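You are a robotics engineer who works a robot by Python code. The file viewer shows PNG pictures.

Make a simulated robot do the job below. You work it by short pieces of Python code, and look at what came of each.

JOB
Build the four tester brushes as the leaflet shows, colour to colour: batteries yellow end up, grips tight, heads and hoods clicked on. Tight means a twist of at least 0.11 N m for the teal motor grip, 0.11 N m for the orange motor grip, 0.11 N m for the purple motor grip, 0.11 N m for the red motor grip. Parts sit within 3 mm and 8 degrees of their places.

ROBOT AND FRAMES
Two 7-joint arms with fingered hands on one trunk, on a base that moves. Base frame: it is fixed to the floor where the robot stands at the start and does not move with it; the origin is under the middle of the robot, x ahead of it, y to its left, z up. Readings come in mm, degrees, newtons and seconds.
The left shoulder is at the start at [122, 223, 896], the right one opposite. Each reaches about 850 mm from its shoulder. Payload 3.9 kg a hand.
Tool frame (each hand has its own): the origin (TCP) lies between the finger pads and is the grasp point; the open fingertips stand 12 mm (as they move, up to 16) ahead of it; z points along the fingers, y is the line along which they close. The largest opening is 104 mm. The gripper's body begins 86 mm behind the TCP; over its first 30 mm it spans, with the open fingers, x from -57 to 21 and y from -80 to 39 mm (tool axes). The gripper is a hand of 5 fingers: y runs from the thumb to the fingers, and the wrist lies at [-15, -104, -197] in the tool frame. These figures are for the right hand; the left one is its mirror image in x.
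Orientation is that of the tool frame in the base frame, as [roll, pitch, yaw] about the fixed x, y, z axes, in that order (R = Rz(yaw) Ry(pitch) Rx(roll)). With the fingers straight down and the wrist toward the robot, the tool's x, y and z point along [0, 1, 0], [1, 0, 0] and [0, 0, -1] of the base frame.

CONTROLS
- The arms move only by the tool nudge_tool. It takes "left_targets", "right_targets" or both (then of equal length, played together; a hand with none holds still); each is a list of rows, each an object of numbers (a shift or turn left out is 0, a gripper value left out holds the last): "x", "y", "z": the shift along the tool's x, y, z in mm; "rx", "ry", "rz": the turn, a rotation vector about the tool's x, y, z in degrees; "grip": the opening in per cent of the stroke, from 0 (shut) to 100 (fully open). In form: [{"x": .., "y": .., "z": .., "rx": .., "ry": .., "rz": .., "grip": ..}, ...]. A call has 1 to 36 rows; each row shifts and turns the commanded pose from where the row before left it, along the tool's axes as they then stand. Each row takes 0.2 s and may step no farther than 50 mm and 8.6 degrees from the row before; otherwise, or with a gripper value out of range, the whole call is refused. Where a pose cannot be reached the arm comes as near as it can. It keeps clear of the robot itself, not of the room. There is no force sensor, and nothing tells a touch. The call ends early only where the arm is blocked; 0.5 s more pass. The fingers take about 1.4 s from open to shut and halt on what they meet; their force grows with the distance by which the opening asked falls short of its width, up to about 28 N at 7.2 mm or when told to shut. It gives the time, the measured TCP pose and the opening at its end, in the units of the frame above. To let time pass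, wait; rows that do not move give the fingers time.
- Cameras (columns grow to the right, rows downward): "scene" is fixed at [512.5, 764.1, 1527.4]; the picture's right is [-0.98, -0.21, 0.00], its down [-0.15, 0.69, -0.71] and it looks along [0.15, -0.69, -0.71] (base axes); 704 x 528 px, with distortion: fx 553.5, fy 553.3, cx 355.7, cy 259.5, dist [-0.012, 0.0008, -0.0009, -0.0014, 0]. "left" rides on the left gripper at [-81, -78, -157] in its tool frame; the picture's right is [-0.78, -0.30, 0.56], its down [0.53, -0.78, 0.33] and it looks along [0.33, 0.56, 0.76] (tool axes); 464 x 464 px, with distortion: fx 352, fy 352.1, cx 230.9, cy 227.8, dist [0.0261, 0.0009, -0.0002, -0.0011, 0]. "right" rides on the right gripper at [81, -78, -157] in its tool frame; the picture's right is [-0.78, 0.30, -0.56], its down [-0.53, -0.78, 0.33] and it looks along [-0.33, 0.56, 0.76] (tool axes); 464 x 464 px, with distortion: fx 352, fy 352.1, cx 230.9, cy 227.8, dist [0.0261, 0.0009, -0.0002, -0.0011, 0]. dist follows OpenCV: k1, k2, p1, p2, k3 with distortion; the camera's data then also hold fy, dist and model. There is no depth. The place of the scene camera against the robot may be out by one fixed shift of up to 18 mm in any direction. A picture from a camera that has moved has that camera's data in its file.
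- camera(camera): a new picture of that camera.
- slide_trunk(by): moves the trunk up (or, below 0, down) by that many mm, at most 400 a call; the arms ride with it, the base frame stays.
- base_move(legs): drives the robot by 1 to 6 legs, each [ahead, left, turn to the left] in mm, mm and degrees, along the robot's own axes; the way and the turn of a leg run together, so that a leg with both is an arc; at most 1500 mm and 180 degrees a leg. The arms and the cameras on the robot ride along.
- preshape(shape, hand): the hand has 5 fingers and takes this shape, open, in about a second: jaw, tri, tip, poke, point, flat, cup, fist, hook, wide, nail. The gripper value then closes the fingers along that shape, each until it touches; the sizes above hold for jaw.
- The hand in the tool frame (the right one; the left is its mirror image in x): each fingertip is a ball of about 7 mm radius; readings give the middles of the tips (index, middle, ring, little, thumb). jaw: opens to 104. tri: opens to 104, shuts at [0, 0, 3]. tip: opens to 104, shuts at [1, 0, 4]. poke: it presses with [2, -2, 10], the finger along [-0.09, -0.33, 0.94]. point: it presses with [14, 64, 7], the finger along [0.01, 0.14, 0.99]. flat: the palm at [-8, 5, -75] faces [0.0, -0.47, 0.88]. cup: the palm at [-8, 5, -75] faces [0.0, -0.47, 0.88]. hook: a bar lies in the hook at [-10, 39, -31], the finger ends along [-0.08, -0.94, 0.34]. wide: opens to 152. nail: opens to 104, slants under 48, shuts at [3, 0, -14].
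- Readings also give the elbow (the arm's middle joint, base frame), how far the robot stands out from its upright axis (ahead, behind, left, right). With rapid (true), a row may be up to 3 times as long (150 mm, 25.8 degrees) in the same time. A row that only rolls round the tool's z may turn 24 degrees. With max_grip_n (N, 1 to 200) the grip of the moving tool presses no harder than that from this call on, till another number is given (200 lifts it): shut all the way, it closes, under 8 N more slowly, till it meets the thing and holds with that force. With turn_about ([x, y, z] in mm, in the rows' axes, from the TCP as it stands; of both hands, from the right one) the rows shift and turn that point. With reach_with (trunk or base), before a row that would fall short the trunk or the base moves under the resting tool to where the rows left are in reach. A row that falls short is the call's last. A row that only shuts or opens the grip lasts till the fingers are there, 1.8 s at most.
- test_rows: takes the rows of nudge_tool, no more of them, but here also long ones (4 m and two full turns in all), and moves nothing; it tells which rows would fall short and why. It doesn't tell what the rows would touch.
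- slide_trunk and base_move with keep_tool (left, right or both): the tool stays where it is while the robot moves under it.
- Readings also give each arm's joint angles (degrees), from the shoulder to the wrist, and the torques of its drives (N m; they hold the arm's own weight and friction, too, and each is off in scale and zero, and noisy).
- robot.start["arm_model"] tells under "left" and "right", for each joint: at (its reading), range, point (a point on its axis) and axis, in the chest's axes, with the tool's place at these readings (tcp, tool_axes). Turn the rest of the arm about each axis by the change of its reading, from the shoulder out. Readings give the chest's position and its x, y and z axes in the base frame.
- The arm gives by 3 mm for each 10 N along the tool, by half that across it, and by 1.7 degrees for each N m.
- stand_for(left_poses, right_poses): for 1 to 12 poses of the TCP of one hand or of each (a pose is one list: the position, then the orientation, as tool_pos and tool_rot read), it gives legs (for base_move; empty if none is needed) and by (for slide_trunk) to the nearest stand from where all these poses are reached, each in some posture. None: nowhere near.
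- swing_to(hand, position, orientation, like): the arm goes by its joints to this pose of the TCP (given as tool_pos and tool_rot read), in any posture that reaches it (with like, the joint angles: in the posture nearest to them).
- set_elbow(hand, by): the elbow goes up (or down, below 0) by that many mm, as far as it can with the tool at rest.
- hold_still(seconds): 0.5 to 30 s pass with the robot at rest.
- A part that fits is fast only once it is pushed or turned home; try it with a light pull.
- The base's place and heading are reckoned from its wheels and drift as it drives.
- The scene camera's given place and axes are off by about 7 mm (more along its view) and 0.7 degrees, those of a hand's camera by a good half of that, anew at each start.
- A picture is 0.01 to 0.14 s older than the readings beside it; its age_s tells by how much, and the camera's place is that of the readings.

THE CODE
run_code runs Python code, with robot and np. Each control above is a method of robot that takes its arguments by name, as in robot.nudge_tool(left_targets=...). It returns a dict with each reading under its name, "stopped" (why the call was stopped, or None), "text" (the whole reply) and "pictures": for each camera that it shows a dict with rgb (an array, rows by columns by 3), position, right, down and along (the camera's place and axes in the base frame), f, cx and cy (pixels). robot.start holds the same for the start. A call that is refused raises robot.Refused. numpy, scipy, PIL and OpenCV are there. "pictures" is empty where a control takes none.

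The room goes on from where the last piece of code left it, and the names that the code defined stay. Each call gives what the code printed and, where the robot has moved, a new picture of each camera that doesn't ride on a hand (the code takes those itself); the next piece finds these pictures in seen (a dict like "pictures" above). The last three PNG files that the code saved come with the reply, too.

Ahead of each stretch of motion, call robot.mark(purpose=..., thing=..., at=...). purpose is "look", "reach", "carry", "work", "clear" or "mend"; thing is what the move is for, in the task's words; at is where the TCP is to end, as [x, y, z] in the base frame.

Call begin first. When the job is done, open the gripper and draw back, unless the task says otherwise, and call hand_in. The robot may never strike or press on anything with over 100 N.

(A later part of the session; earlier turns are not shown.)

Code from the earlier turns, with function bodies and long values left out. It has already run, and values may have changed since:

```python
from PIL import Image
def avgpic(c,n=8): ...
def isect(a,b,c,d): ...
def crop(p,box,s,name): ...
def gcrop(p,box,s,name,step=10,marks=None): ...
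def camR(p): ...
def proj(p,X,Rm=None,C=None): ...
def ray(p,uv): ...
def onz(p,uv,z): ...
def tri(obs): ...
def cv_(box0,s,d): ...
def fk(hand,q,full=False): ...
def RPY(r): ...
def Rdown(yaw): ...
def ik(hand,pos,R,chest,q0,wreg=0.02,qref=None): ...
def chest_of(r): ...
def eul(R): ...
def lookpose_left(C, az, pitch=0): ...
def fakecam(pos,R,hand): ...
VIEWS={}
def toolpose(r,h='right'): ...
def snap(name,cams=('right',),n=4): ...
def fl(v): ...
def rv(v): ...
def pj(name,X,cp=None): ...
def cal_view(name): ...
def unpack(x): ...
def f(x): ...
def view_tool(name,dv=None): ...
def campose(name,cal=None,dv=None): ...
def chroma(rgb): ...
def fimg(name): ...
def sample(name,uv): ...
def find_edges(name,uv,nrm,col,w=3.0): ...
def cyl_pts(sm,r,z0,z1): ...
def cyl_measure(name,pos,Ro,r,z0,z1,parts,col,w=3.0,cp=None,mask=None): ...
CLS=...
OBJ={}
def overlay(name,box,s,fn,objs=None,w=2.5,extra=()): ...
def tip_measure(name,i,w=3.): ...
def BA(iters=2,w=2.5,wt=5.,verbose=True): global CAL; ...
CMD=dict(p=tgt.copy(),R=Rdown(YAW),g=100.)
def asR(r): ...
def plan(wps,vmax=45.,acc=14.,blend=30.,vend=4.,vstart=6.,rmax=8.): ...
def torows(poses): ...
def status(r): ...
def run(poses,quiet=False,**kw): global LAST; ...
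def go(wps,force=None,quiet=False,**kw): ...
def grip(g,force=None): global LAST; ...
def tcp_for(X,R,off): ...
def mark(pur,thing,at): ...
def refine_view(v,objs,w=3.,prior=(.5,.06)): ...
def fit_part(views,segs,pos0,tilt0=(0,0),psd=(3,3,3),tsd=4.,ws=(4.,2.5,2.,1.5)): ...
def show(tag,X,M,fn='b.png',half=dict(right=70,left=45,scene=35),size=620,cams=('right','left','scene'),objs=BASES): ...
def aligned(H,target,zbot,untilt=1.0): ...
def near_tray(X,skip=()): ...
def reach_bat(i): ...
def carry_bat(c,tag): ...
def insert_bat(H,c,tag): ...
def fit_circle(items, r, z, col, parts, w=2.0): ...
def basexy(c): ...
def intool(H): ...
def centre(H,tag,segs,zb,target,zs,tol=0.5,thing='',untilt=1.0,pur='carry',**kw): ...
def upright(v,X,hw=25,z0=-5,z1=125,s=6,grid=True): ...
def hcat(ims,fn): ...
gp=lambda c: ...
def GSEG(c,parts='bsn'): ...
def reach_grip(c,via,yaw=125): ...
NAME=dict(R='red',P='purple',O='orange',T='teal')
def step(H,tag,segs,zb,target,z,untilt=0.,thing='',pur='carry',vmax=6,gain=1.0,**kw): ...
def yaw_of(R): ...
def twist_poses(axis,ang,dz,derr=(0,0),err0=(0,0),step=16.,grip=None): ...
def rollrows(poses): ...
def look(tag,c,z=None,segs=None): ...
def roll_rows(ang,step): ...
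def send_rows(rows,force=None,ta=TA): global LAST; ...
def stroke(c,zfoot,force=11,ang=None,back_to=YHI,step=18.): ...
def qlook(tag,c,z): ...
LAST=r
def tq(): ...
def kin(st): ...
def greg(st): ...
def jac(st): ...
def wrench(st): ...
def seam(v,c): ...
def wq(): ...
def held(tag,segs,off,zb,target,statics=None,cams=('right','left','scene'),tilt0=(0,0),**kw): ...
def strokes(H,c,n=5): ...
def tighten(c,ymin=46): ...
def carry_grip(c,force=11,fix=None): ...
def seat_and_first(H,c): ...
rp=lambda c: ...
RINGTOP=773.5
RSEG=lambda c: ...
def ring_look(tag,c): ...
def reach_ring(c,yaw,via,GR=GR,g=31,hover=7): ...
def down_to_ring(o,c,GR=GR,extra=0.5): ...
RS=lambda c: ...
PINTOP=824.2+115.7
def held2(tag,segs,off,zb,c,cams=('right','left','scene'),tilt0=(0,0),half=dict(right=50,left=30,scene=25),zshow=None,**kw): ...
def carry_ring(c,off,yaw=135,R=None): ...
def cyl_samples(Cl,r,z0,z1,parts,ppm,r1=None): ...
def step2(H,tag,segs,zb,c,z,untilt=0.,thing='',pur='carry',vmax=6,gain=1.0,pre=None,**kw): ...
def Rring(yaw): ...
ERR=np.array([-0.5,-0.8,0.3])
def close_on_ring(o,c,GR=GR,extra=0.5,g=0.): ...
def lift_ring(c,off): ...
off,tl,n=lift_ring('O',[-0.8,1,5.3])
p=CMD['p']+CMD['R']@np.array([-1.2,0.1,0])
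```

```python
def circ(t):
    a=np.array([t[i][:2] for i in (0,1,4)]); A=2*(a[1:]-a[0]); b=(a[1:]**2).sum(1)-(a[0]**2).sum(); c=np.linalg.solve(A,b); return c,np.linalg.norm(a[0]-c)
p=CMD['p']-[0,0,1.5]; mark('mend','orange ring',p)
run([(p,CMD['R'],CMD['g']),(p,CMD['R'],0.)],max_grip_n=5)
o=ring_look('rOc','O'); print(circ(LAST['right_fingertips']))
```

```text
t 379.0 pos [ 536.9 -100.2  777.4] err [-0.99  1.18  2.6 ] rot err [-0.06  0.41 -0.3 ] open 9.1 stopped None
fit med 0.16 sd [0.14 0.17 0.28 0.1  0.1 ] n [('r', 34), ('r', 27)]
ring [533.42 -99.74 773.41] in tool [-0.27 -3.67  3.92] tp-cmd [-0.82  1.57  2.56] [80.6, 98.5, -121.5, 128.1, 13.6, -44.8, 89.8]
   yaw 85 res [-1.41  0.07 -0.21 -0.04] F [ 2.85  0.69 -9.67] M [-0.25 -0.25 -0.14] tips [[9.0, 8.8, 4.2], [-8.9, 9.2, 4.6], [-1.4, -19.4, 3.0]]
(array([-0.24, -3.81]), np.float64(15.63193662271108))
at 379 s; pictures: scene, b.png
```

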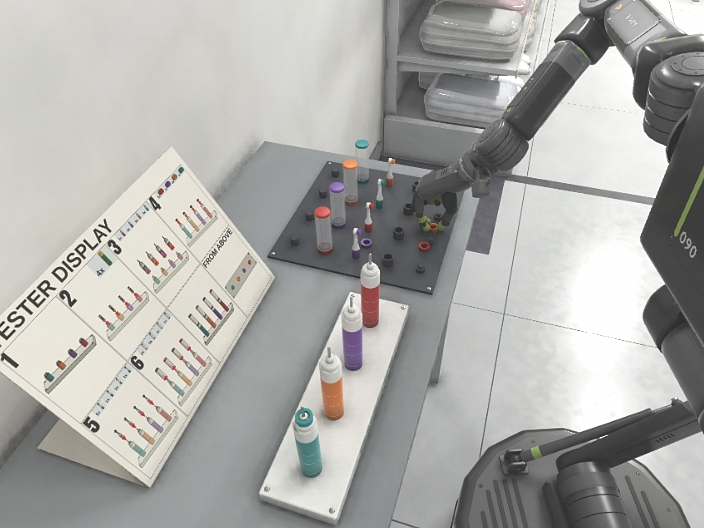

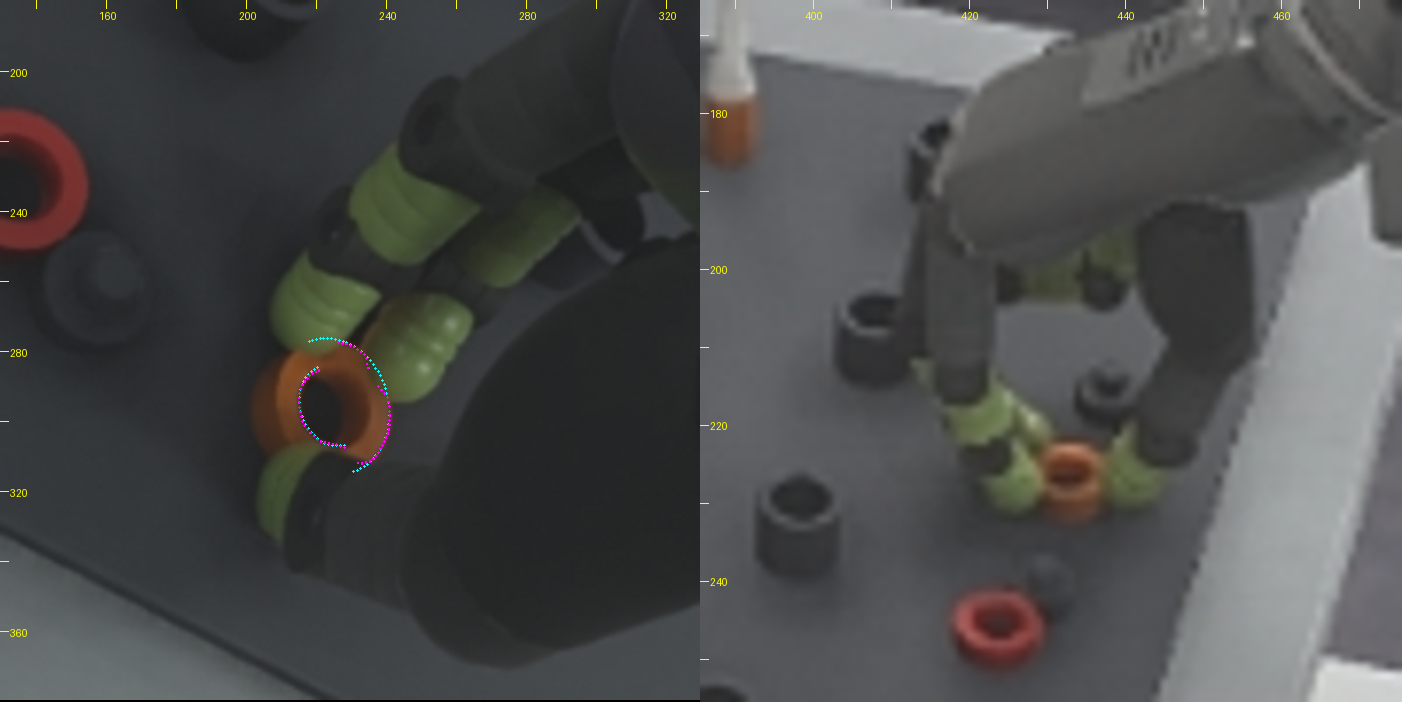

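```python
off,tl,n=lift_ring('O',[-0.5,-1.5,4.3])
if n>60 and off[2]<6.5 and np.linalg.norm(tl)<8: H=carry_ring('O',off)
```

```text
t 380.5 pos [ 538.6 -100.   802.4] err [0.71 1.38 1.6 ] rot err [-0.2   0.02 -0.4 ] open 7.3 stopped None
no edges
[-0.5 -1.5  4.3] [0. 0.] [[8.0, 4.1, 2.9], [-9.3, 6.8, 3.3], [-25.4, -5.0, -62.1], [-37.1, -6.7, -67.3], [-0.2, -11.9, 1.8]]
at 381 s; pictures: scene, a.png
```

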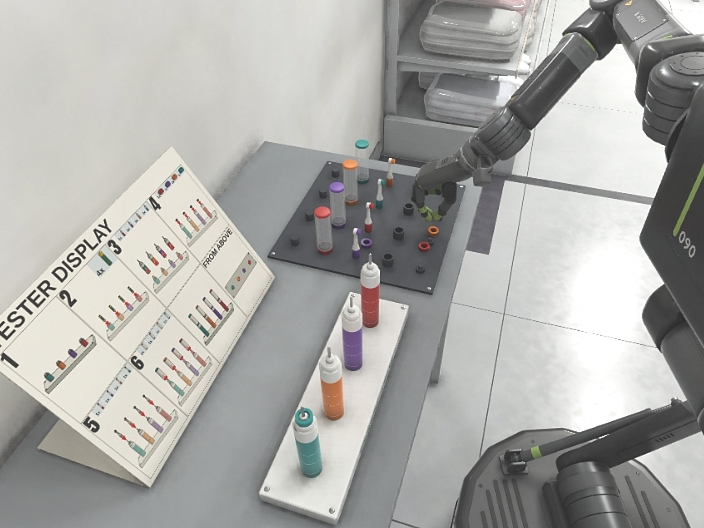

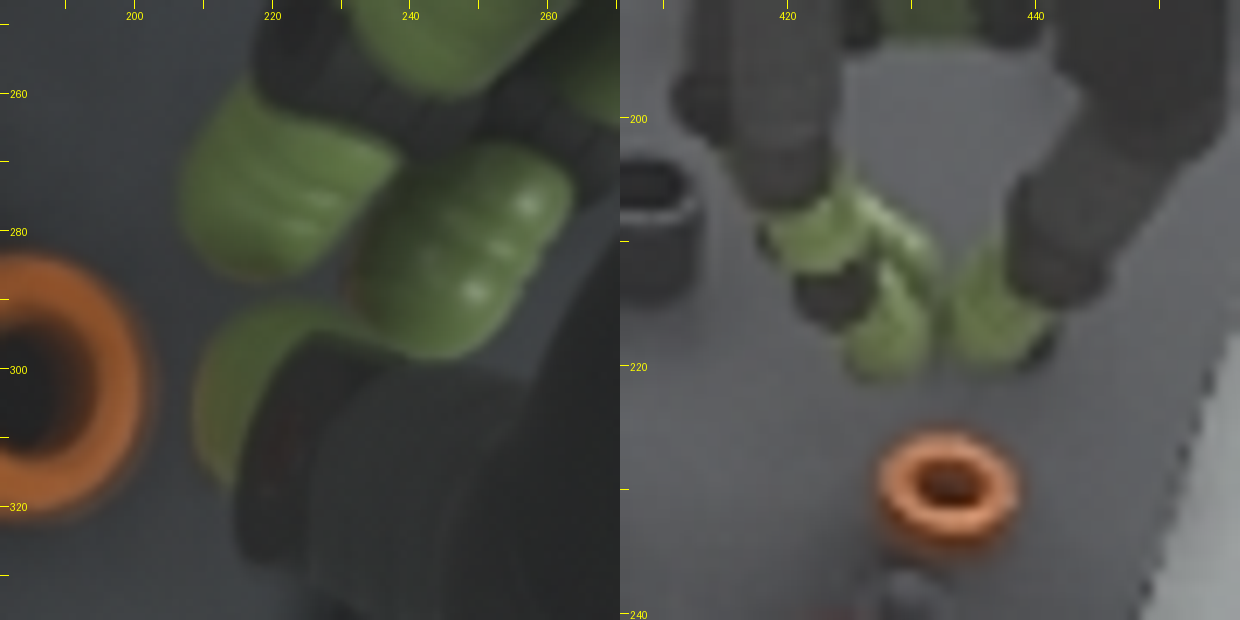

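```python
sv=cal_view('s1_scene'); X=onz(sv,(433,229.4),RINGTOP); print(X)
pos,tl,M=fit_part(['rOl_right','rOl_scene'],[(10.8,-7.8,0,'t','O'),(6.5,-1,0,'N','K')],X,psd=(3,3,.3),tsd=.5); print(pos,tl)
OBJ['ringO']['pos']=pos.copy()
mark('mend','orange ring',CMD['p'])
r=robot.preshape(shape='nail',hand='right'); LAST=r; CMD['g']=100.; status(r); print(r['right_fingertips'])
# on the way to the ring: narrow the pinch above it
p=np.r_[pos[:2]-CMD['R'][:2,0]*2,797.]
run(plan([(p,Rdown(85),31.)],vmax=6,acc=3,vstart=3,vend=2)+[(p,Rdown(85),31.0001)]); print(LAST['right_fingertips'])
o=ring_look('rOn','O')
```

```text
[531.48 -89.38 773.5 ]
fit med 0.11 sd [0.1  0.12 0.24 0.43 0.44] n [('r', 46), ('r', 25), ('s', 13), ('s', 7)]
[530.61 -88.14 773.78] [-0.12 -0.34]
t 381.6 pos [ 538.6 -100.2  802.3] err [0.71 1.18 1.5 ] rot err [-0.2   0.02 -0.4 ] open 94.1 stopped None
[[1.7, 53.6, 3.9], [-9.9, -4.0, -47.1], [-24.3, -6.5, -55.0], [-36.7, -7.3, -60.6], [0.0, -56.7, 1.9]]
t 383.2 pos [530.3 -90.6 797.9] err [-0.13 -0.46  0.9 ] rot err [ 0.18 -0.22 -0.4 ] open 44.3 stopped None
[[0.7, 27.7, -11.3], [-8.1, -4.6, -47.1], [-24.3, -6.5, -55.0], [-36.7, -7.3, -60.6], [0.7, -30.1, -13.6]]
fit med 0.05 sd [0.13 0.15 0.28 0.1  0.1 ] n [('r', 44), ('r', 24)]
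ring [530.69 -89.88 773.59] in tool [ 1.39  0.08 24.52] tp-cmd [-0.06 -1.2   1.1 ] [80.4, 100.6, -118.1, 132.3, 17.4, -47.8, 86.6]
   yaw 85 res [-0.31  0.06  0.01 -0.04] F [ 1.13 -0.12 -0.91] M [0.03 0.2  0.06] tips [[0.7, 27.7, -11.3], [-8.1, -4.6, -47.1], [0.7, -30.1, -13.6]]
at 383 s; pictures: scene, b.png
```

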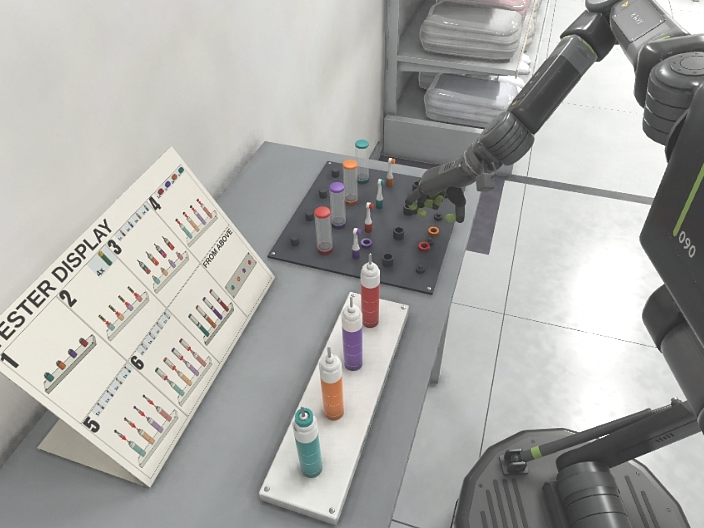

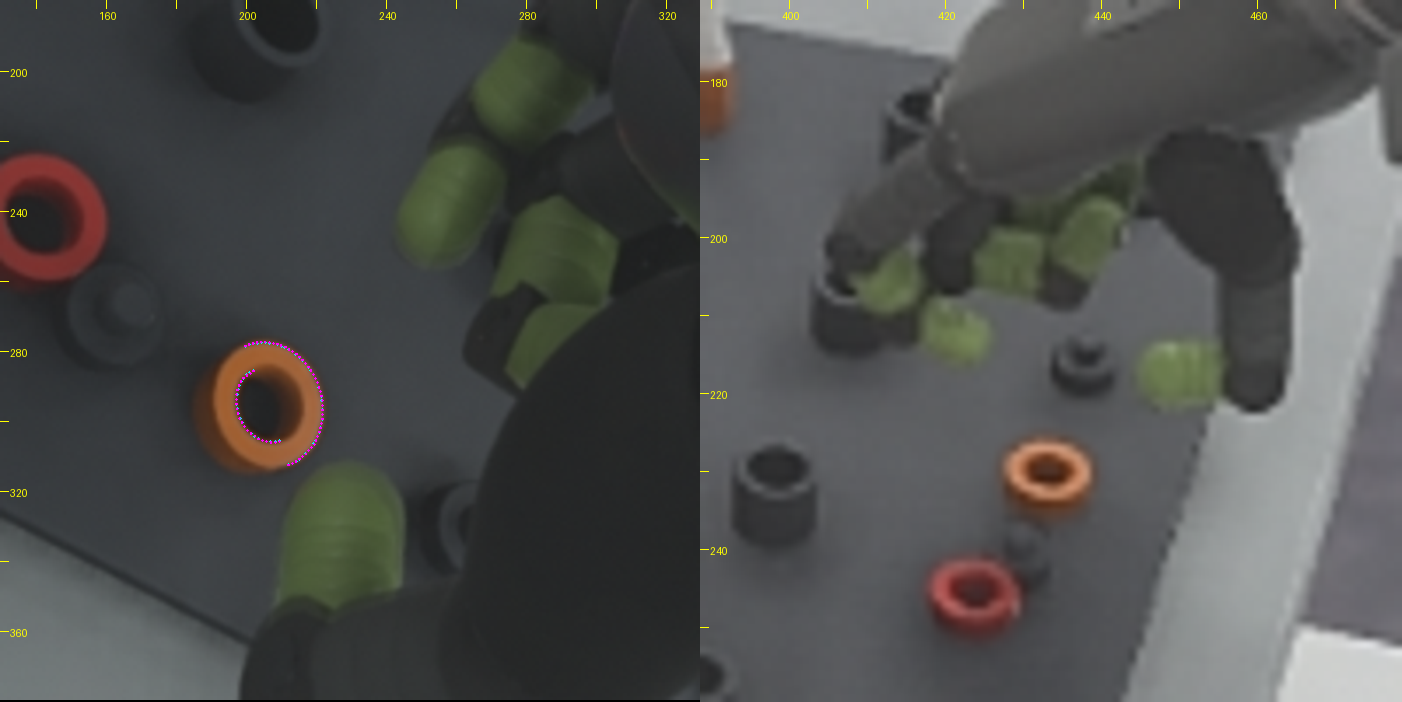

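```python
pos,tp,Rt=o; d=pos-(tp+Rt@np.array([1.5,-1.0,2.])); p=CMD['p']+d
mark('mend','orange ring',p)
run(plan([(p,None,23.)],vmax=6,acc=3,vstart=3,vend=2)); print(LAST['right_fingertips'])
o=ring_look('rOo','O')
```

```text
t 384.9 pos [532.5 -91.5 776.1] err [ 0.91 -1.22  1.61] rot err [ 0.18 -0.22 -0.3 ] open 23.9 stopped None
[[2.9, 19.4, -14.5], [-9.4, -3.8, -47.4], [-24.3, -6.5, -55.0], [-36.3, -8.0, -62.5], [3.2, -20.3, -15.5]]
fit med 0.08 sd [0.15 0.16 0.28 0.1  0.1 ] n [('r', 39), ('r', 24)]
ring [532.01 -89.51 773.64] in tool [ 0.83 -0.81  2.08] tp-cmd [ 1.13 -0.14  1.23] [79.1, 97.1, -121.3, 129.4, 11.8, -46.6, 92.7]
   yaw 85 res [-0.36  0.11  0.05 -0.05] F [ 0.39 -1.48  0.56] M [0.28 0.27 0.21] tips [[2.9, 19.4, -14.5], [-9.4, -3.8, -47.4], [3.2, -20.3, -15.5]]
at 385 s; pictures: scene, b.png
```

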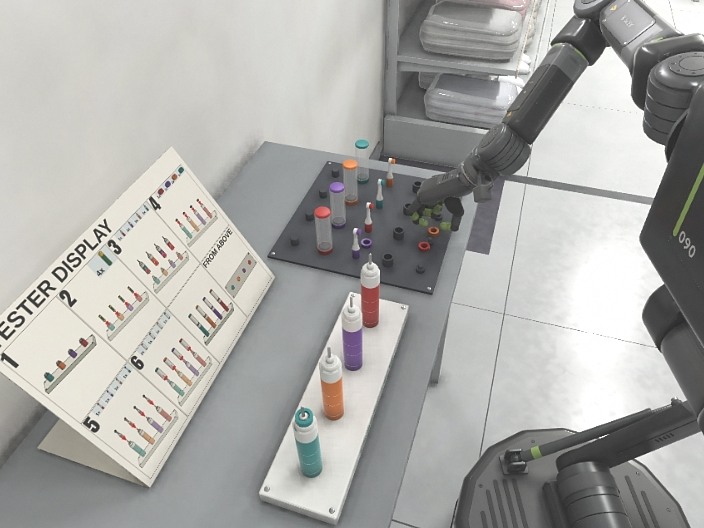

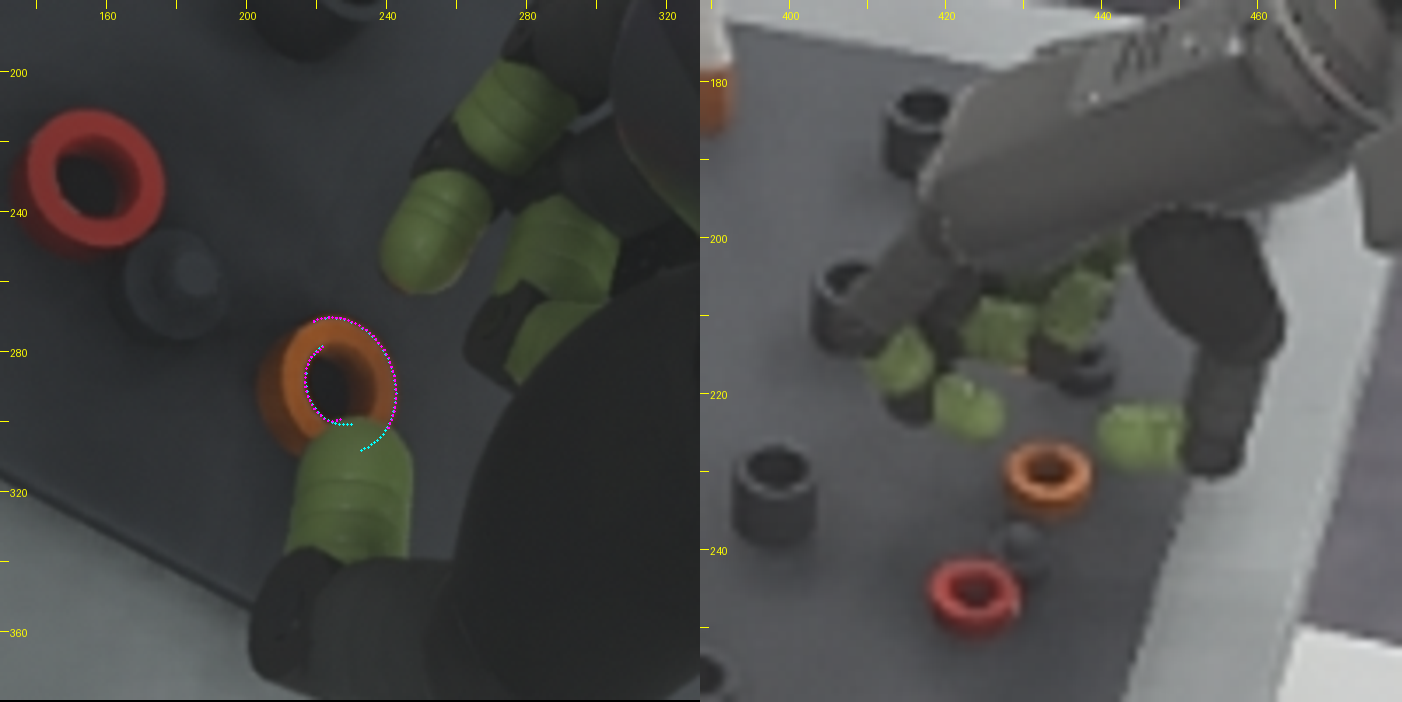

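```python
GN=np.array([2.6,-0.4,-13.5])
pos,tp,Rt=o; d=pos-(tp+Rt@GN); d[:2]*=.85; p=CMD['p']+d
mark('mend','orange ring',p)
run([(CMD['p']+d*[.5,.5,.1],CMD['R'],29.),(CMD['p']+d*[1,1,.25],CMD['R'],29.)]+[(CMD['p']+d*[1,1,s],CMD['R'],29.) for s in (.4,.55,.7,.85,.95,1.)]); print(LAST['right_fingertips'])
o=ring_look('rOp','O')
```

```text
t 386.9 pos [530.9 -91.7 759.6] err [-0.26  0.01  0.7 ] rot err [ 0.18 -0.22 -0.4 ] open 29.0 stopped None
[[1.1, 22.0, -12.4], [-9.4, -3.8, -47.4], [-24.3, -6.5, -55.0], [-36.3, -8.0, -62.5], [2.3, -22.7, -15.0]]
fit med 0.04 sd [0.15 0.16 0.27 0.1  0.1 ] n [('r', 52), ('r', 28)]
ring [530.21 -88.42 773.59] in tool [  2.87  -0.77 -13.79] tp-cmd [-0.39  0.41  0.9 ] [77.9, 95.1, -123.2, 127.4, 7.8, -45.8, 96.9]
   yaw 85 res [-0.28 -0.02  0.01  0.02] F [ 1.01  0.73 -2.76] M [-0.1  -0.12 -0.07] tips [[1.1, 22.0, -12.4], [-9.4, -3.8, -47.4], [2.3, -22.7, -15.0]]
at 387 s; pictures: scene, b.png
```

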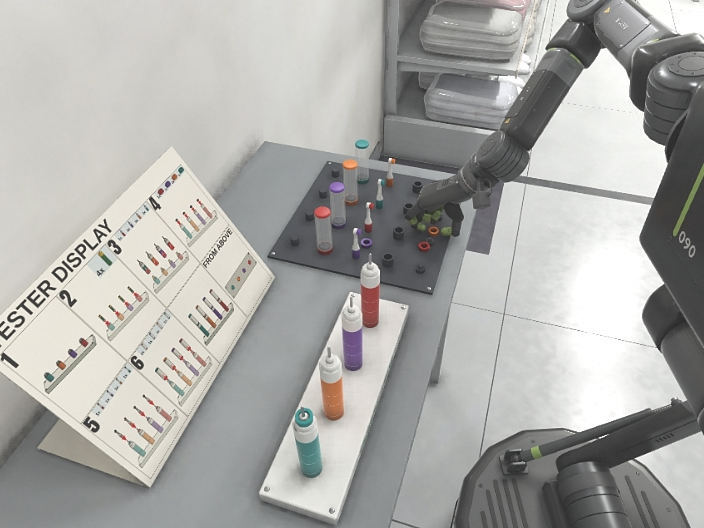

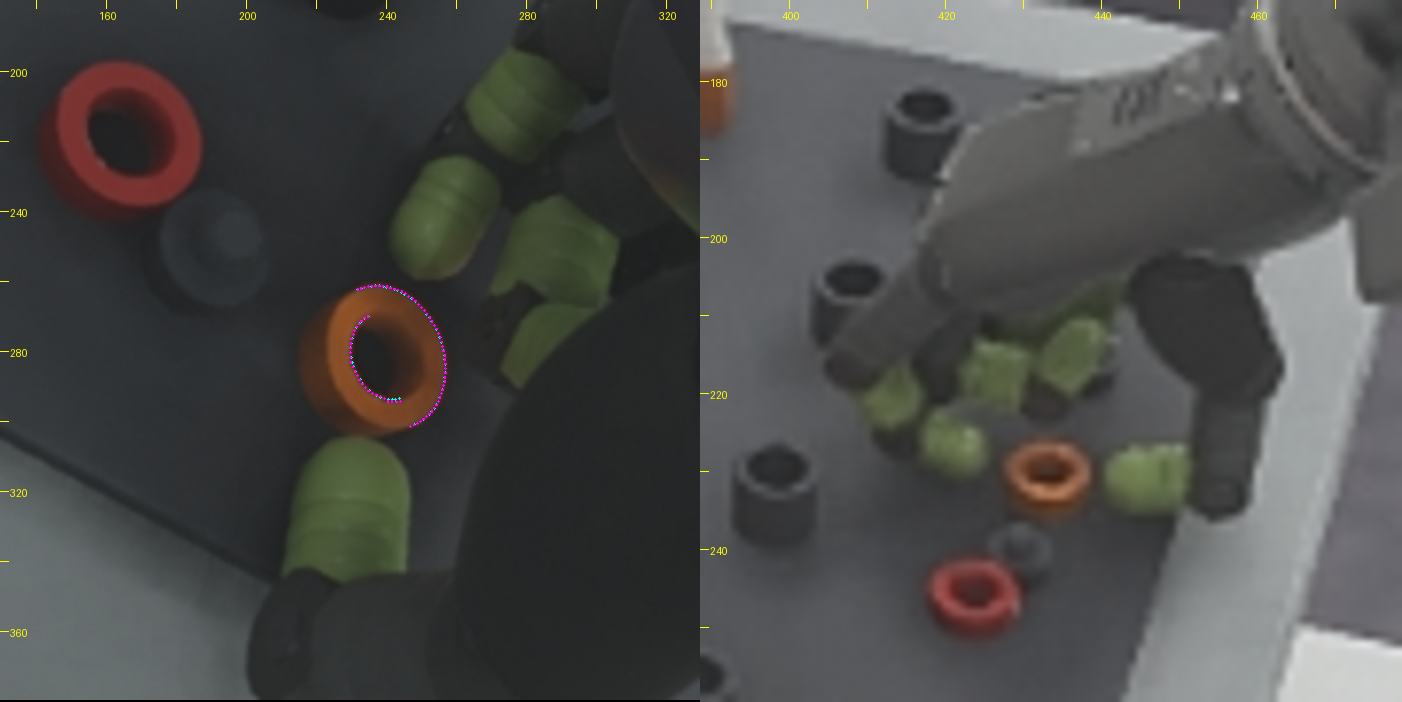

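```python
for k,v in OBJ.items(): print(k,np.round(v['pos'],1),v['cls'],v['col'])
print(CLS); print(ERR)
snap('n0',('right','scene','left'))
hcat([Image.fromarray(VIEWS['n0_right']['rgb']).resize((700,700)),Image.fromarray(VIEWS['n0_scene']['rgb']).resize((933,700))],'a.png')
```

```text
capR [734.4   0.3 862.4] cap R
ringR [544.1 -40.4 773.3] ring R
baseR [611.  175.  831.6] base R
gripR [ 771.5 -245.   881.1] grip R
headR [661.9 -72.3 787.4] head R
capP [725.6 -79.  862.4] cap P
ringP [657.3 -28.7 773.3] ring P
baseP [620.8 264.4 831.9] base P
gripP [ 780.4 -165.4  881.1] grip P
headP [670.7   7.4 787.5] head P
capO [ 716.8 -158.5  862.5] cap O
ringO [530.6 -88.1 773.8] ring O
baseO [630.7 353.8 831.4] base O
gripO [789.2 -86.1 881.1] grip O
headO [ 644.4 -231.3  787.5] head O
capT [ 707.6 -238.2  862.5] cap T
ringT [ 579.7 -184.4  773.3] ring T
baseT [640.5 443.3 831.7] base T
gripT [797.8  -6.7 881.2] grip T
headT [ 653.1 -151.7  787.5] head T
bat1 [607.3  14.4 814.3] bat Y
bat2 [598.4 -65.  814.3] bat Y
bat3 [ 589.9 -144.5  814.3] bat Y
bat4 [ 580.8 -224.1  814.2] bat Y
asmR [611. 175. 881.] asm R
asmP [620.8 264.4 881. ] asm P
asmO [630.7 353.8 881. ] asm O
asmT [640.5 443.3 881. ] asm T
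{'cap': {'r': np.float64(14.5541285276676), 'z0': np.float64(-4.1503653447837845), 'z1': 0.0, 'parts': 'tbs'}, 'ring': {'r': np.float64(10.855024069860578), 'z0': np.float64(-0.6146434939227801), 'z1': 0.0, 'parts': 'tbs'}, 'bat': {'r': np.float64(6.968595728870228), 'z0': np.float64(-10.590083116493814), 'z1': 0.0, 'parts': 'tbs'}, 'base': {'r': np.float64(14.531320762662252), 'z0': np.float64(-47.91218885526641), 'z1': -10.0, 'parts': 'bs'}, 'grip': {'r': np.float64(14.785084458961347), 'z0': np.float64(-115.25011335565908), 'z1': -58.0, 'parts': 'bsn'}, 'head': {'r': np.float64(7.279060123492685), 'z0': np.float64(-21.241053654736767), 'z1': 0.0, 'parts': 'bsn'}, 'bore': {'r': 8.5, 'z0': -1.0, 'z1': 0.0, 'parts': 'tN'}, 'asm': {'r': 14.54, 'z0': -97.2, 'z1': 0.0, 'parts': 'bsn'}}
[-0.5 -0.8  0.3]
at 387 s; pictures: a.png
```

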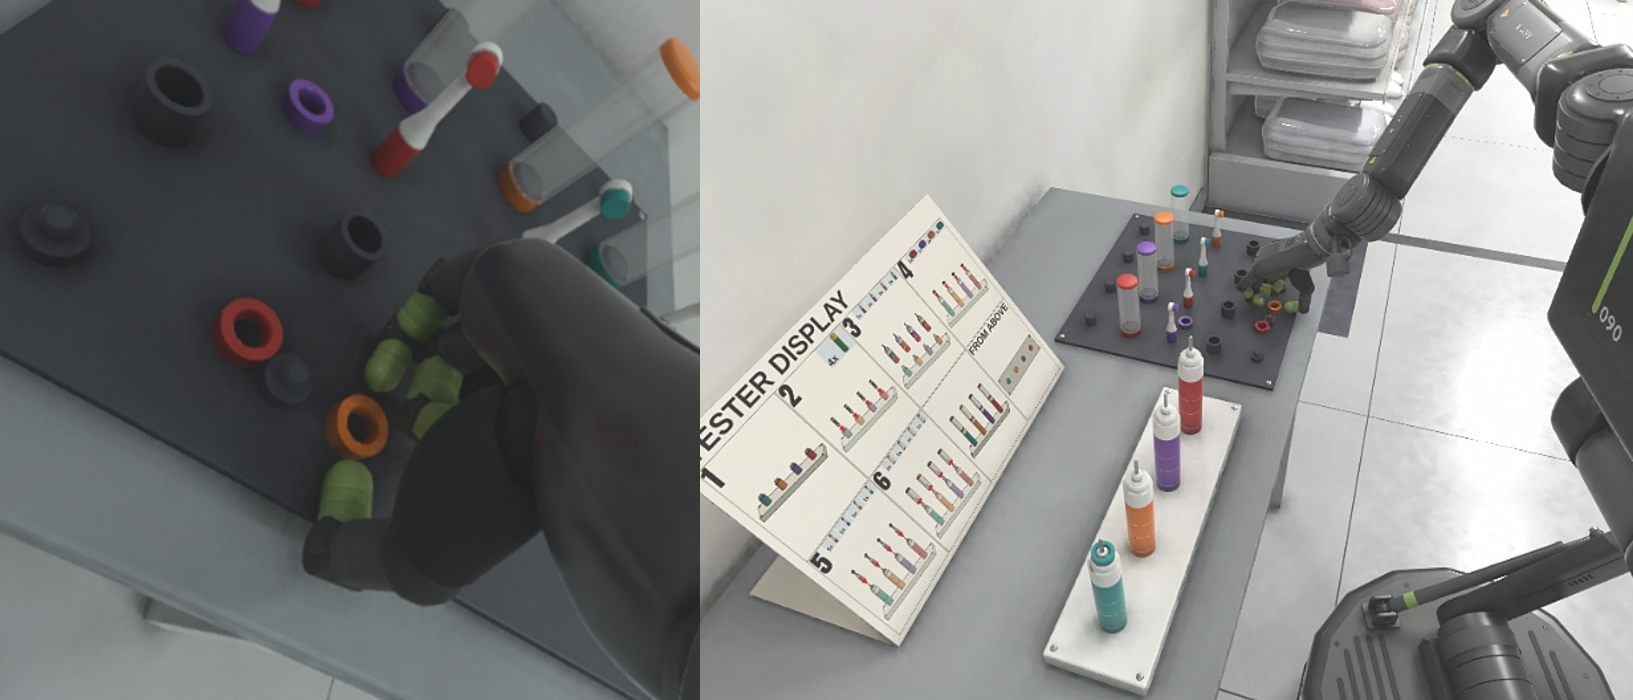

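```python
mark('reach','orange ring',CMD['p'])
r=grip(0,force=5); wq()
snap('n1',('right','scene'))
tp,Rt=view_tool('n1_right')
pos,tl,M=fit_part(['n1_right','n1_scene'],RS('O'),[530.4,-88.5,773.6],psd=(3,3,1.5),tsd=5)
print(pos,tl,Rt.T@(pos-tp))
show('n1',pos,M,half=dict(right=55,scene=25),cams=('right','scene'),objs=[],fn='a.png')
```

```text
t 388.2 pos [531.7 -90.7 759.9] err [0.54 1.01 1.  ] rot err [ 0.17 -0.32 -0.4 ] open 16.7 stopped None
 tips [[3.3, 14.9, -13.9], [-9.1, -3.8, -51.5], [-25.2, -6.9, -59.7], [-35.4, -6.5, -66.2], [2.4, -16.6, -14.8]]
   yaw 85 res [ 0.05 -0.02 -0.08 -0.  ] F [-0.56  0.74 -1.73] M [-0.19 -0.26 -0.11] tips [[3.3, 14.9, -13.9], [-9.1, -3.8, -51.5], [2.4, -16.6, -14.8]]
fit med 0.17 sd [0.24 0.27 0.48 0.72 0.93] n [('r', 81), ('r', 28), ('s', 29)]
[530.65 -87.34 774.18] [-0.51 -0.81] [  3.19  -0.88 -14.28]
at 388 s; pictures: scene, a.png
```

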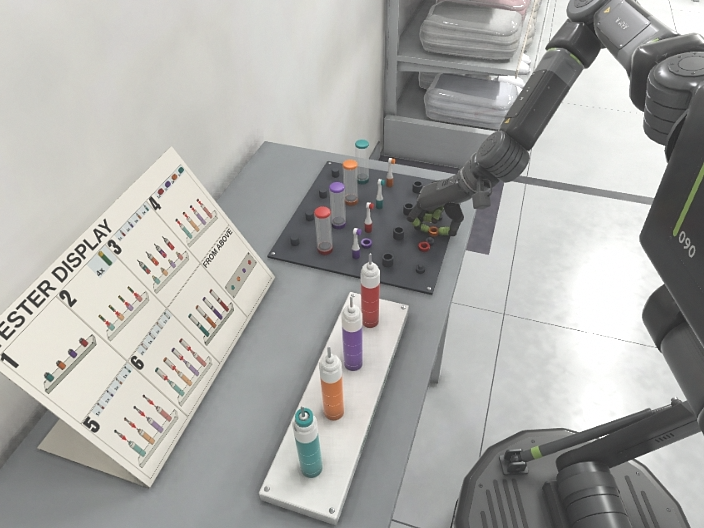

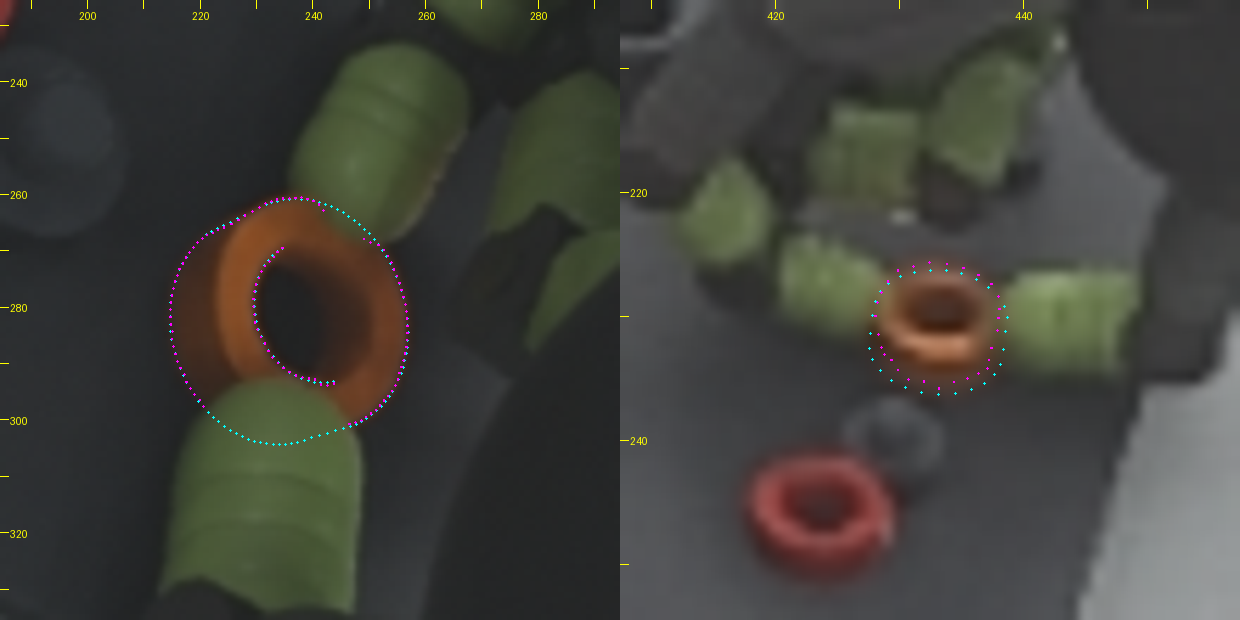

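```python
o,tl,n=lift_ring('O',[3.1,-0.8,-14.2]); wq()
```

```text
t 389.6 pos [530.4 -92.4 785.1] err [-0.76 -0.69  0.2 ] rot err [ 0.07 -0.31 -0.4 ] open 15.6 stopped None
fit med 0.05 sd [0.18 0.2  0.35 0.67 0.91] n [('r', 81), ('r', 23), ('s', 30)]
[  2.6   -0.26 -12.56] [ 0.35 -2.42] [[3.1, 15.3, -13.0], [-8.9, -3.2, -56.8], [-25.2, -5.0, -64.7], [-36.8, -6.4, -68.6], [2.4, -16.6, -14.8]]
   yaw 85 res [-0.16  0.06  0.   -0.03] F [ 0.43 -0.15 -0.52] M [0.03 0.11 0.04] tips [[3.1, 15.3, -13.0], [-8.9, -3.2, -56.8], [2.4, -16.6, -14.8]]
at 390 s; pictures: scene, a.png
```

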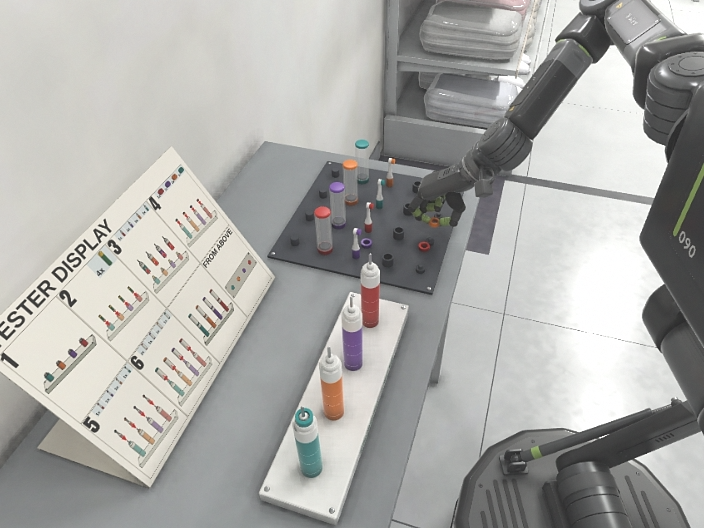

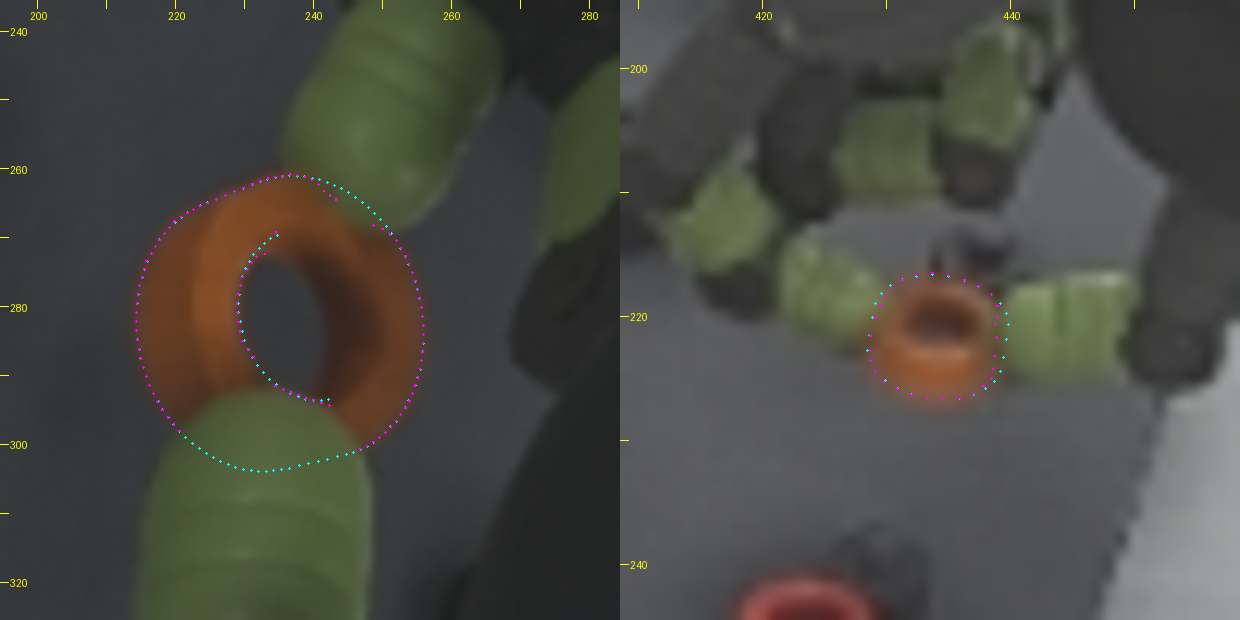

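```python
H=carry_ring('O',o,R=Rdown(135)@rv([1.8,-0.4,0]))
```

```text
t 391.6 pos [545.  -34.8 945. ] err [ -87.53 -386.63    5.44] rot err [  0.95  -1.41 -50.3 ] open 15.2 stopped None
clock: 391.6
left_tool_pos: [448.1, 582.2, 882.4]
left_tool_rot: [128.1, -10.5, 50.6]
left_opening: 0.3
left_shape: fist
left_fingertips: [[-5.8, -5.2, -58.3], [9.6, -7.0, -56.5], [25.2, -9.7, -63.1], [37.4, -9.5, -66.9], [-19.8, 18.1, -18.9]]
left_joint angles: [13.7, 82.3, -51.5, 110.3, 28.9, 38.6, 18.8]
left_joint torques: [5.6, 10.92, 6.08, 1.66, 0.3, 0.86, -0.02]
left_elbow: [42.3, 784.2, 1100.8]
right_tool_pos: [545.0, -34.8, 945.0]
right_tool_rot: [-179.8, 0.0, 84.7]
right_opening: 15.2
right_shape: nail
right_fingertips: [[2.0, 13.8, -14.2], [-8.9, -3.2, -56.8], [-25.2, -5.0, -64.7], [-36.8, -6.4, -68.6], [2.4, -16.6, -14.8]]
right_joint angles: [84.4, 99.2, -86.0, 143.8, 52.6, -72.3, 71.5]
right_joint torques: [2.94, 1.35, 5.55, 0.08, -0.73, 0.38, -0.14]
right_elbow: [271.8, -288.4, 1166.0]
right hand out of reach, approached as far as the arm can: row 7 (row 7: joint 4 at its end (1 is at the shoulder); short by 44.0 mm and 0.0 degrees)
right joints allow a turn about the tool's z of: [0.0, -240.0]
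trunk travel left (down, up): [-273.0, 119.0]
robot x, y, heading: [136.5, 239.1, 14.7]
stands out: [414.0, 383.0, 613.0, 617.0]
chest position: [122.3, 238.5, 1157.7]
chest axes: [[0.9654, 0.2558, -0.0509], [-0.2561, 0.9667, 0.0], [0.0492, 0.013, 0.9987]]
Traceback (most recent call last):
  File "code107", line 1, in <module>
    H=carry_ring('O',o,R=Rdown(135)@rv([1.8,-0.4,0]))
  File "code88", line 22, in carry_ring
    go([([p0[0],p0[1],900],),([p0[0]*.8+h[0]*.2,min(p0[1]+110,70),980],),([h[0],h[1],980],R),(h,)],blend=[40,50,18],vmax=46,acc=10,vstart=5)
    ~~^^^^^^^^^^^^^^^^^^^^^^^^^^^^^^^^^^^^^^^^^^^^^^^^^^^^^^^^^^^^^^^^^^^^^^^^^^^^^^^^^^^^^^^^^^^^^^^^^^^^^^^^^^^^^^^^^^^^^^^^^^^^^^^^^^^^^^
  File "code21", line 46, in go
    return run(plan(wps,**kw),quiet=quiet,**({'max_grip_n':force} if force else {}))
  File "code21", line 43, in run
    print(r['text']); raise RuntimeError('move stopped or fell short')
                      ^^^^^^^^^^^^^^^^^^^^^^^^^^^^^^^^^^^^^^^^^^^^^^^^
RuntimeError: move stopped or fell short
at 392 s; pictures: scene
```

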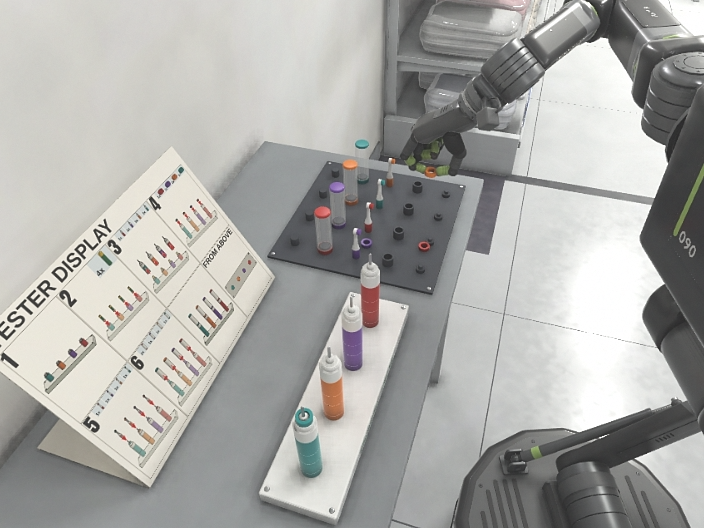

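```python
def resync():
    tp,Rt=toolpose(LAST,'right'); CMD['p']=tp.copy(); CMD['R']=Rt.copy(); print('resync',tp,yaw_of(Rt))
resync(); print(CMD['g'])
snap('n2',('right','scene')); tp,Rt=view_tool('n2_right')
pos,tl,M=fit_part(['n2_right','n2_scene'],RS('O'),tp+Rt@o,psd=(2,2,1.5),tsd=6)
print(Rt.T@(pos-tp),tl); show('n2',pos,M,half=dict(right=45,scene=25),cams=('right','scene'),objs=[],fn='a.png')
R=Rdown(135)@rv([1.0,-0.4,0]); h=tcp_for(np.r_[basexy('O'),PINTOP+5+7.8],R,Rt.T@(pos-tp))-[0,0,0.6]
wps=[([605,45,980],Rdown(100)),([h[0],h[1],980],R),(h,)]
ps=plan(wps,blend=[50,18],vmax=46,acc=10,vstart=5)
t=robot.test_rows(right_targets=torows(ps)); print(len(ps),t['text'][:900])
```

```text
resync [545.  -34.8 945. ] 84.7
0.0
fit med 0.06 sd [0.17 0.19 0.34 0.61 0.88] n [('r', 78), ('r', 20), ('s', 34)]
[  2.58  -0.12 -12.16] [ 0.02 -1.6 ]
14 every row is in reach
right fingertips at the last pose, as now bent (base frame): [[638.0, 363.0, 952.0], [635.0, 343.0, 996.0], [645.0, 331.0, 1003.0], [653.0, 321.0, 1008.0], [617.0, 341.0, 954.0]]
at 392 s; pictures: scene, a.png
```

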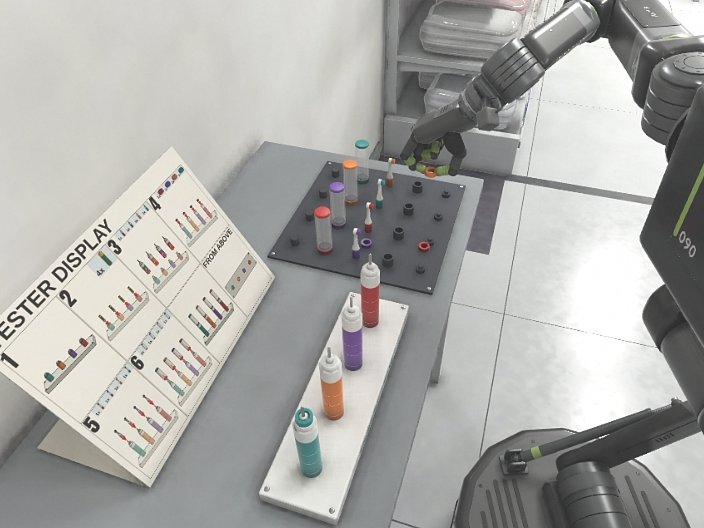

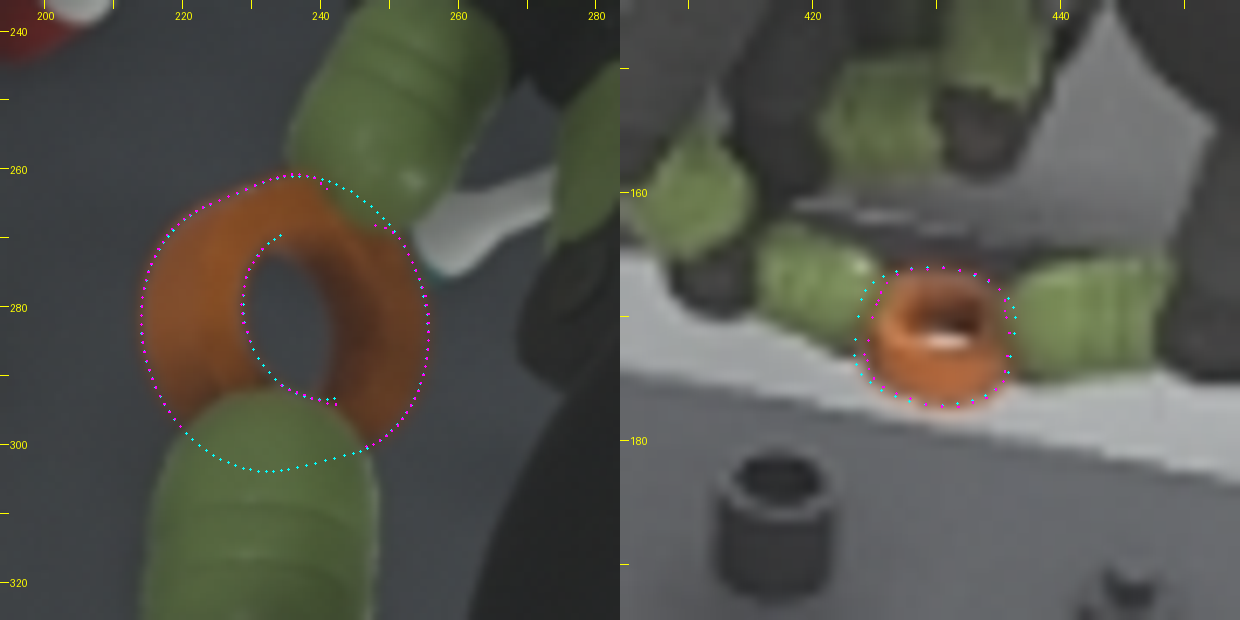

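```python
o=Rt.T@(pos-tp)
mark('carry','orange ring',h); run(ps)
snap('rOh',('right','left','scene')); print(LAST['right_fingertips'],LAST['right_joint angles'])
H=held2('rOh',RS('O'),o,-7.8,'O',psd=(2,2,2),tsd=6)
```

```text
t 395.5 pos [630.8 351.  938.3] err [-1.75 -0.88 -1.66] rot err [0.14 0.14 0.1 ] open 15.1 stopped None
[[2.0, 13.8, -14.2], [-8.9, -3.2, -56.8], [-25.2, -5.0, -64.7], [-36.8, -6.4, -68.6], [2.4, -16.6, -14.8]] [88.4, 30.3, -86.8, 103.9, 60.0, -66.3, 48.3]
fit med 0.26 sd [0.1  0.08 0.13 0.9  0.7 ] n [('r', 78), ('r', 6), ('l', 49), ('s', 39)]
tcp [630.49 350.16 938.25] cmd err [-2.06 -1.73 -1.7 ] | ref [628.39 351.91 950.78] in tool [  2.69  -0.47 -12.53] tilt [ 1.2  -1.81] | bottom [628.64 352.07 942.99] off target [-2.09 -1.76]
at 396 s; pictures: scene, b.png
```

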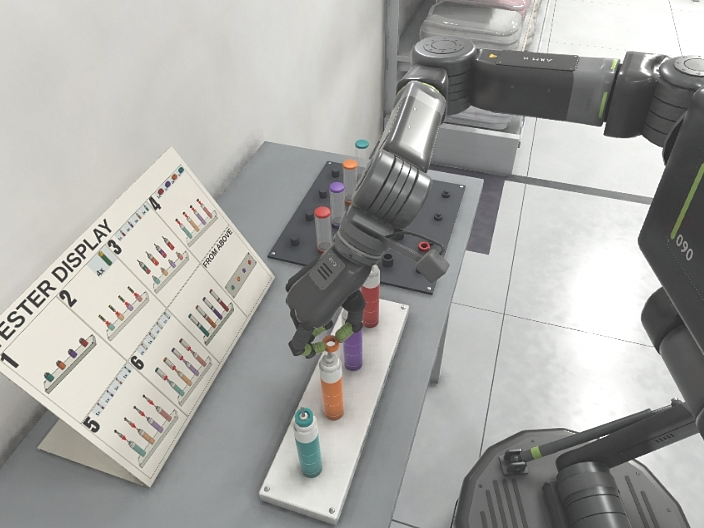

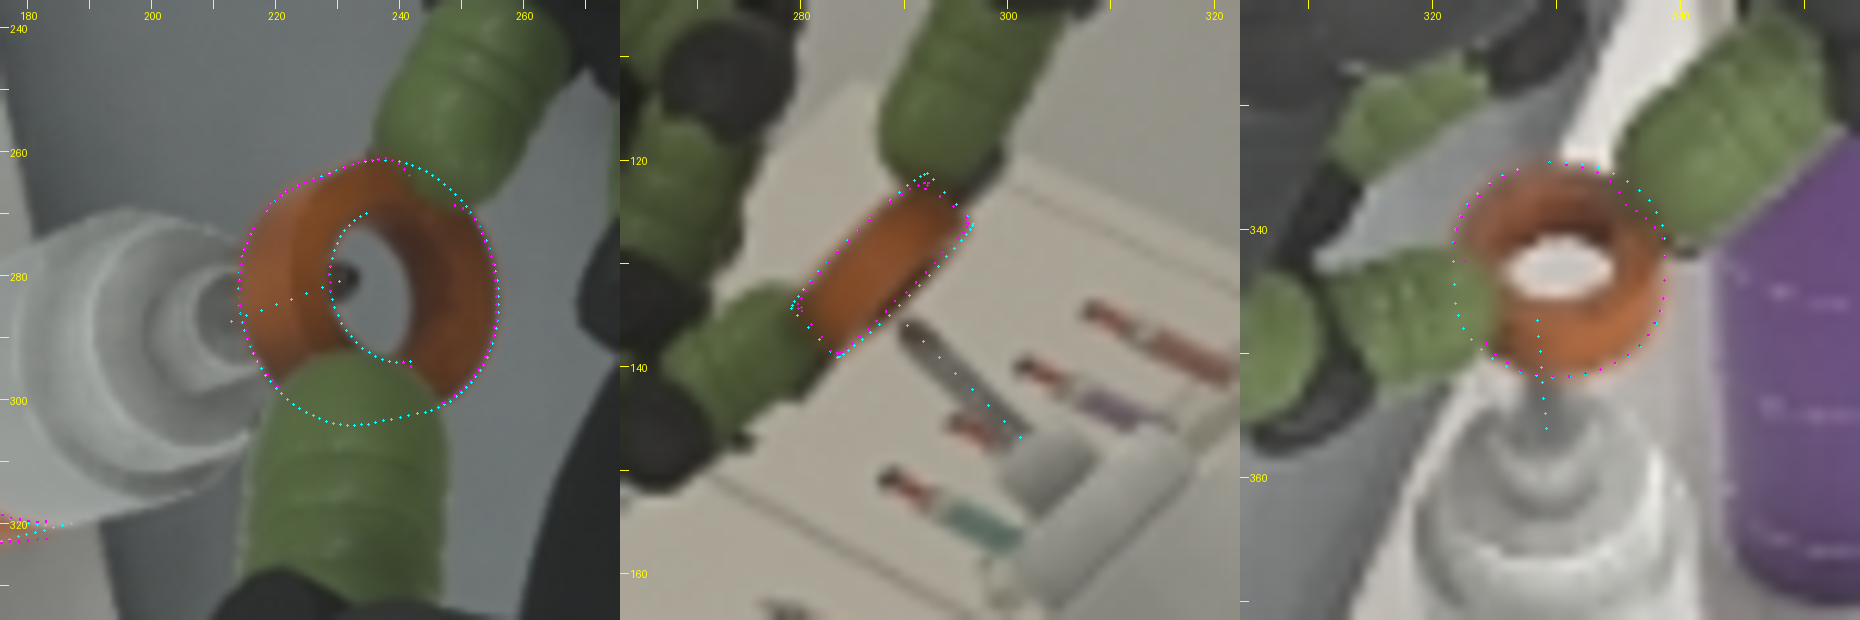

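```python
H=step2(H,'rOi',RS('O'),-7.8,'O',923.5,untilt=0.,thing='orange ring',gain=0.95,pre=940,psd=(1.5,1.5,1.5),tsd=3)
```

```text
t 396.8 pos [632.6 352.4 919.7] err [-1.94 -1.15 -0.77] rot err [0.14 0.14 0.1 ] open 15.1 stopped None
   yaw 135 res [-0.22 -0.05  0.06 -0.02] F [ 0.76 -0.37 -0.63] M [0.17 0.06 0.11] tips [[2.0, 13.8, -14.2], [-8.9, -3.2, -56.8], [2.4, -16.6, -14.8]]
fit med 0.19 sd [0.09 0.07 0.11 0.68 0.58] n [('r', 77), ('r', 16), ('l', 47), ('s', 35)]
tcp [632.81 351.77 918.48] cmd err [-1.72 -1.78 -1.99] | ref [630.32 353.6  931.59] in tool [  3.01  -0.7  -13.11] tilt [ 0.22 -2.12] | bottom [630.61 353.63 923.8 ] off target [-0.12 -0.2 ]
at 397 s; pictures: scene, b.png
```

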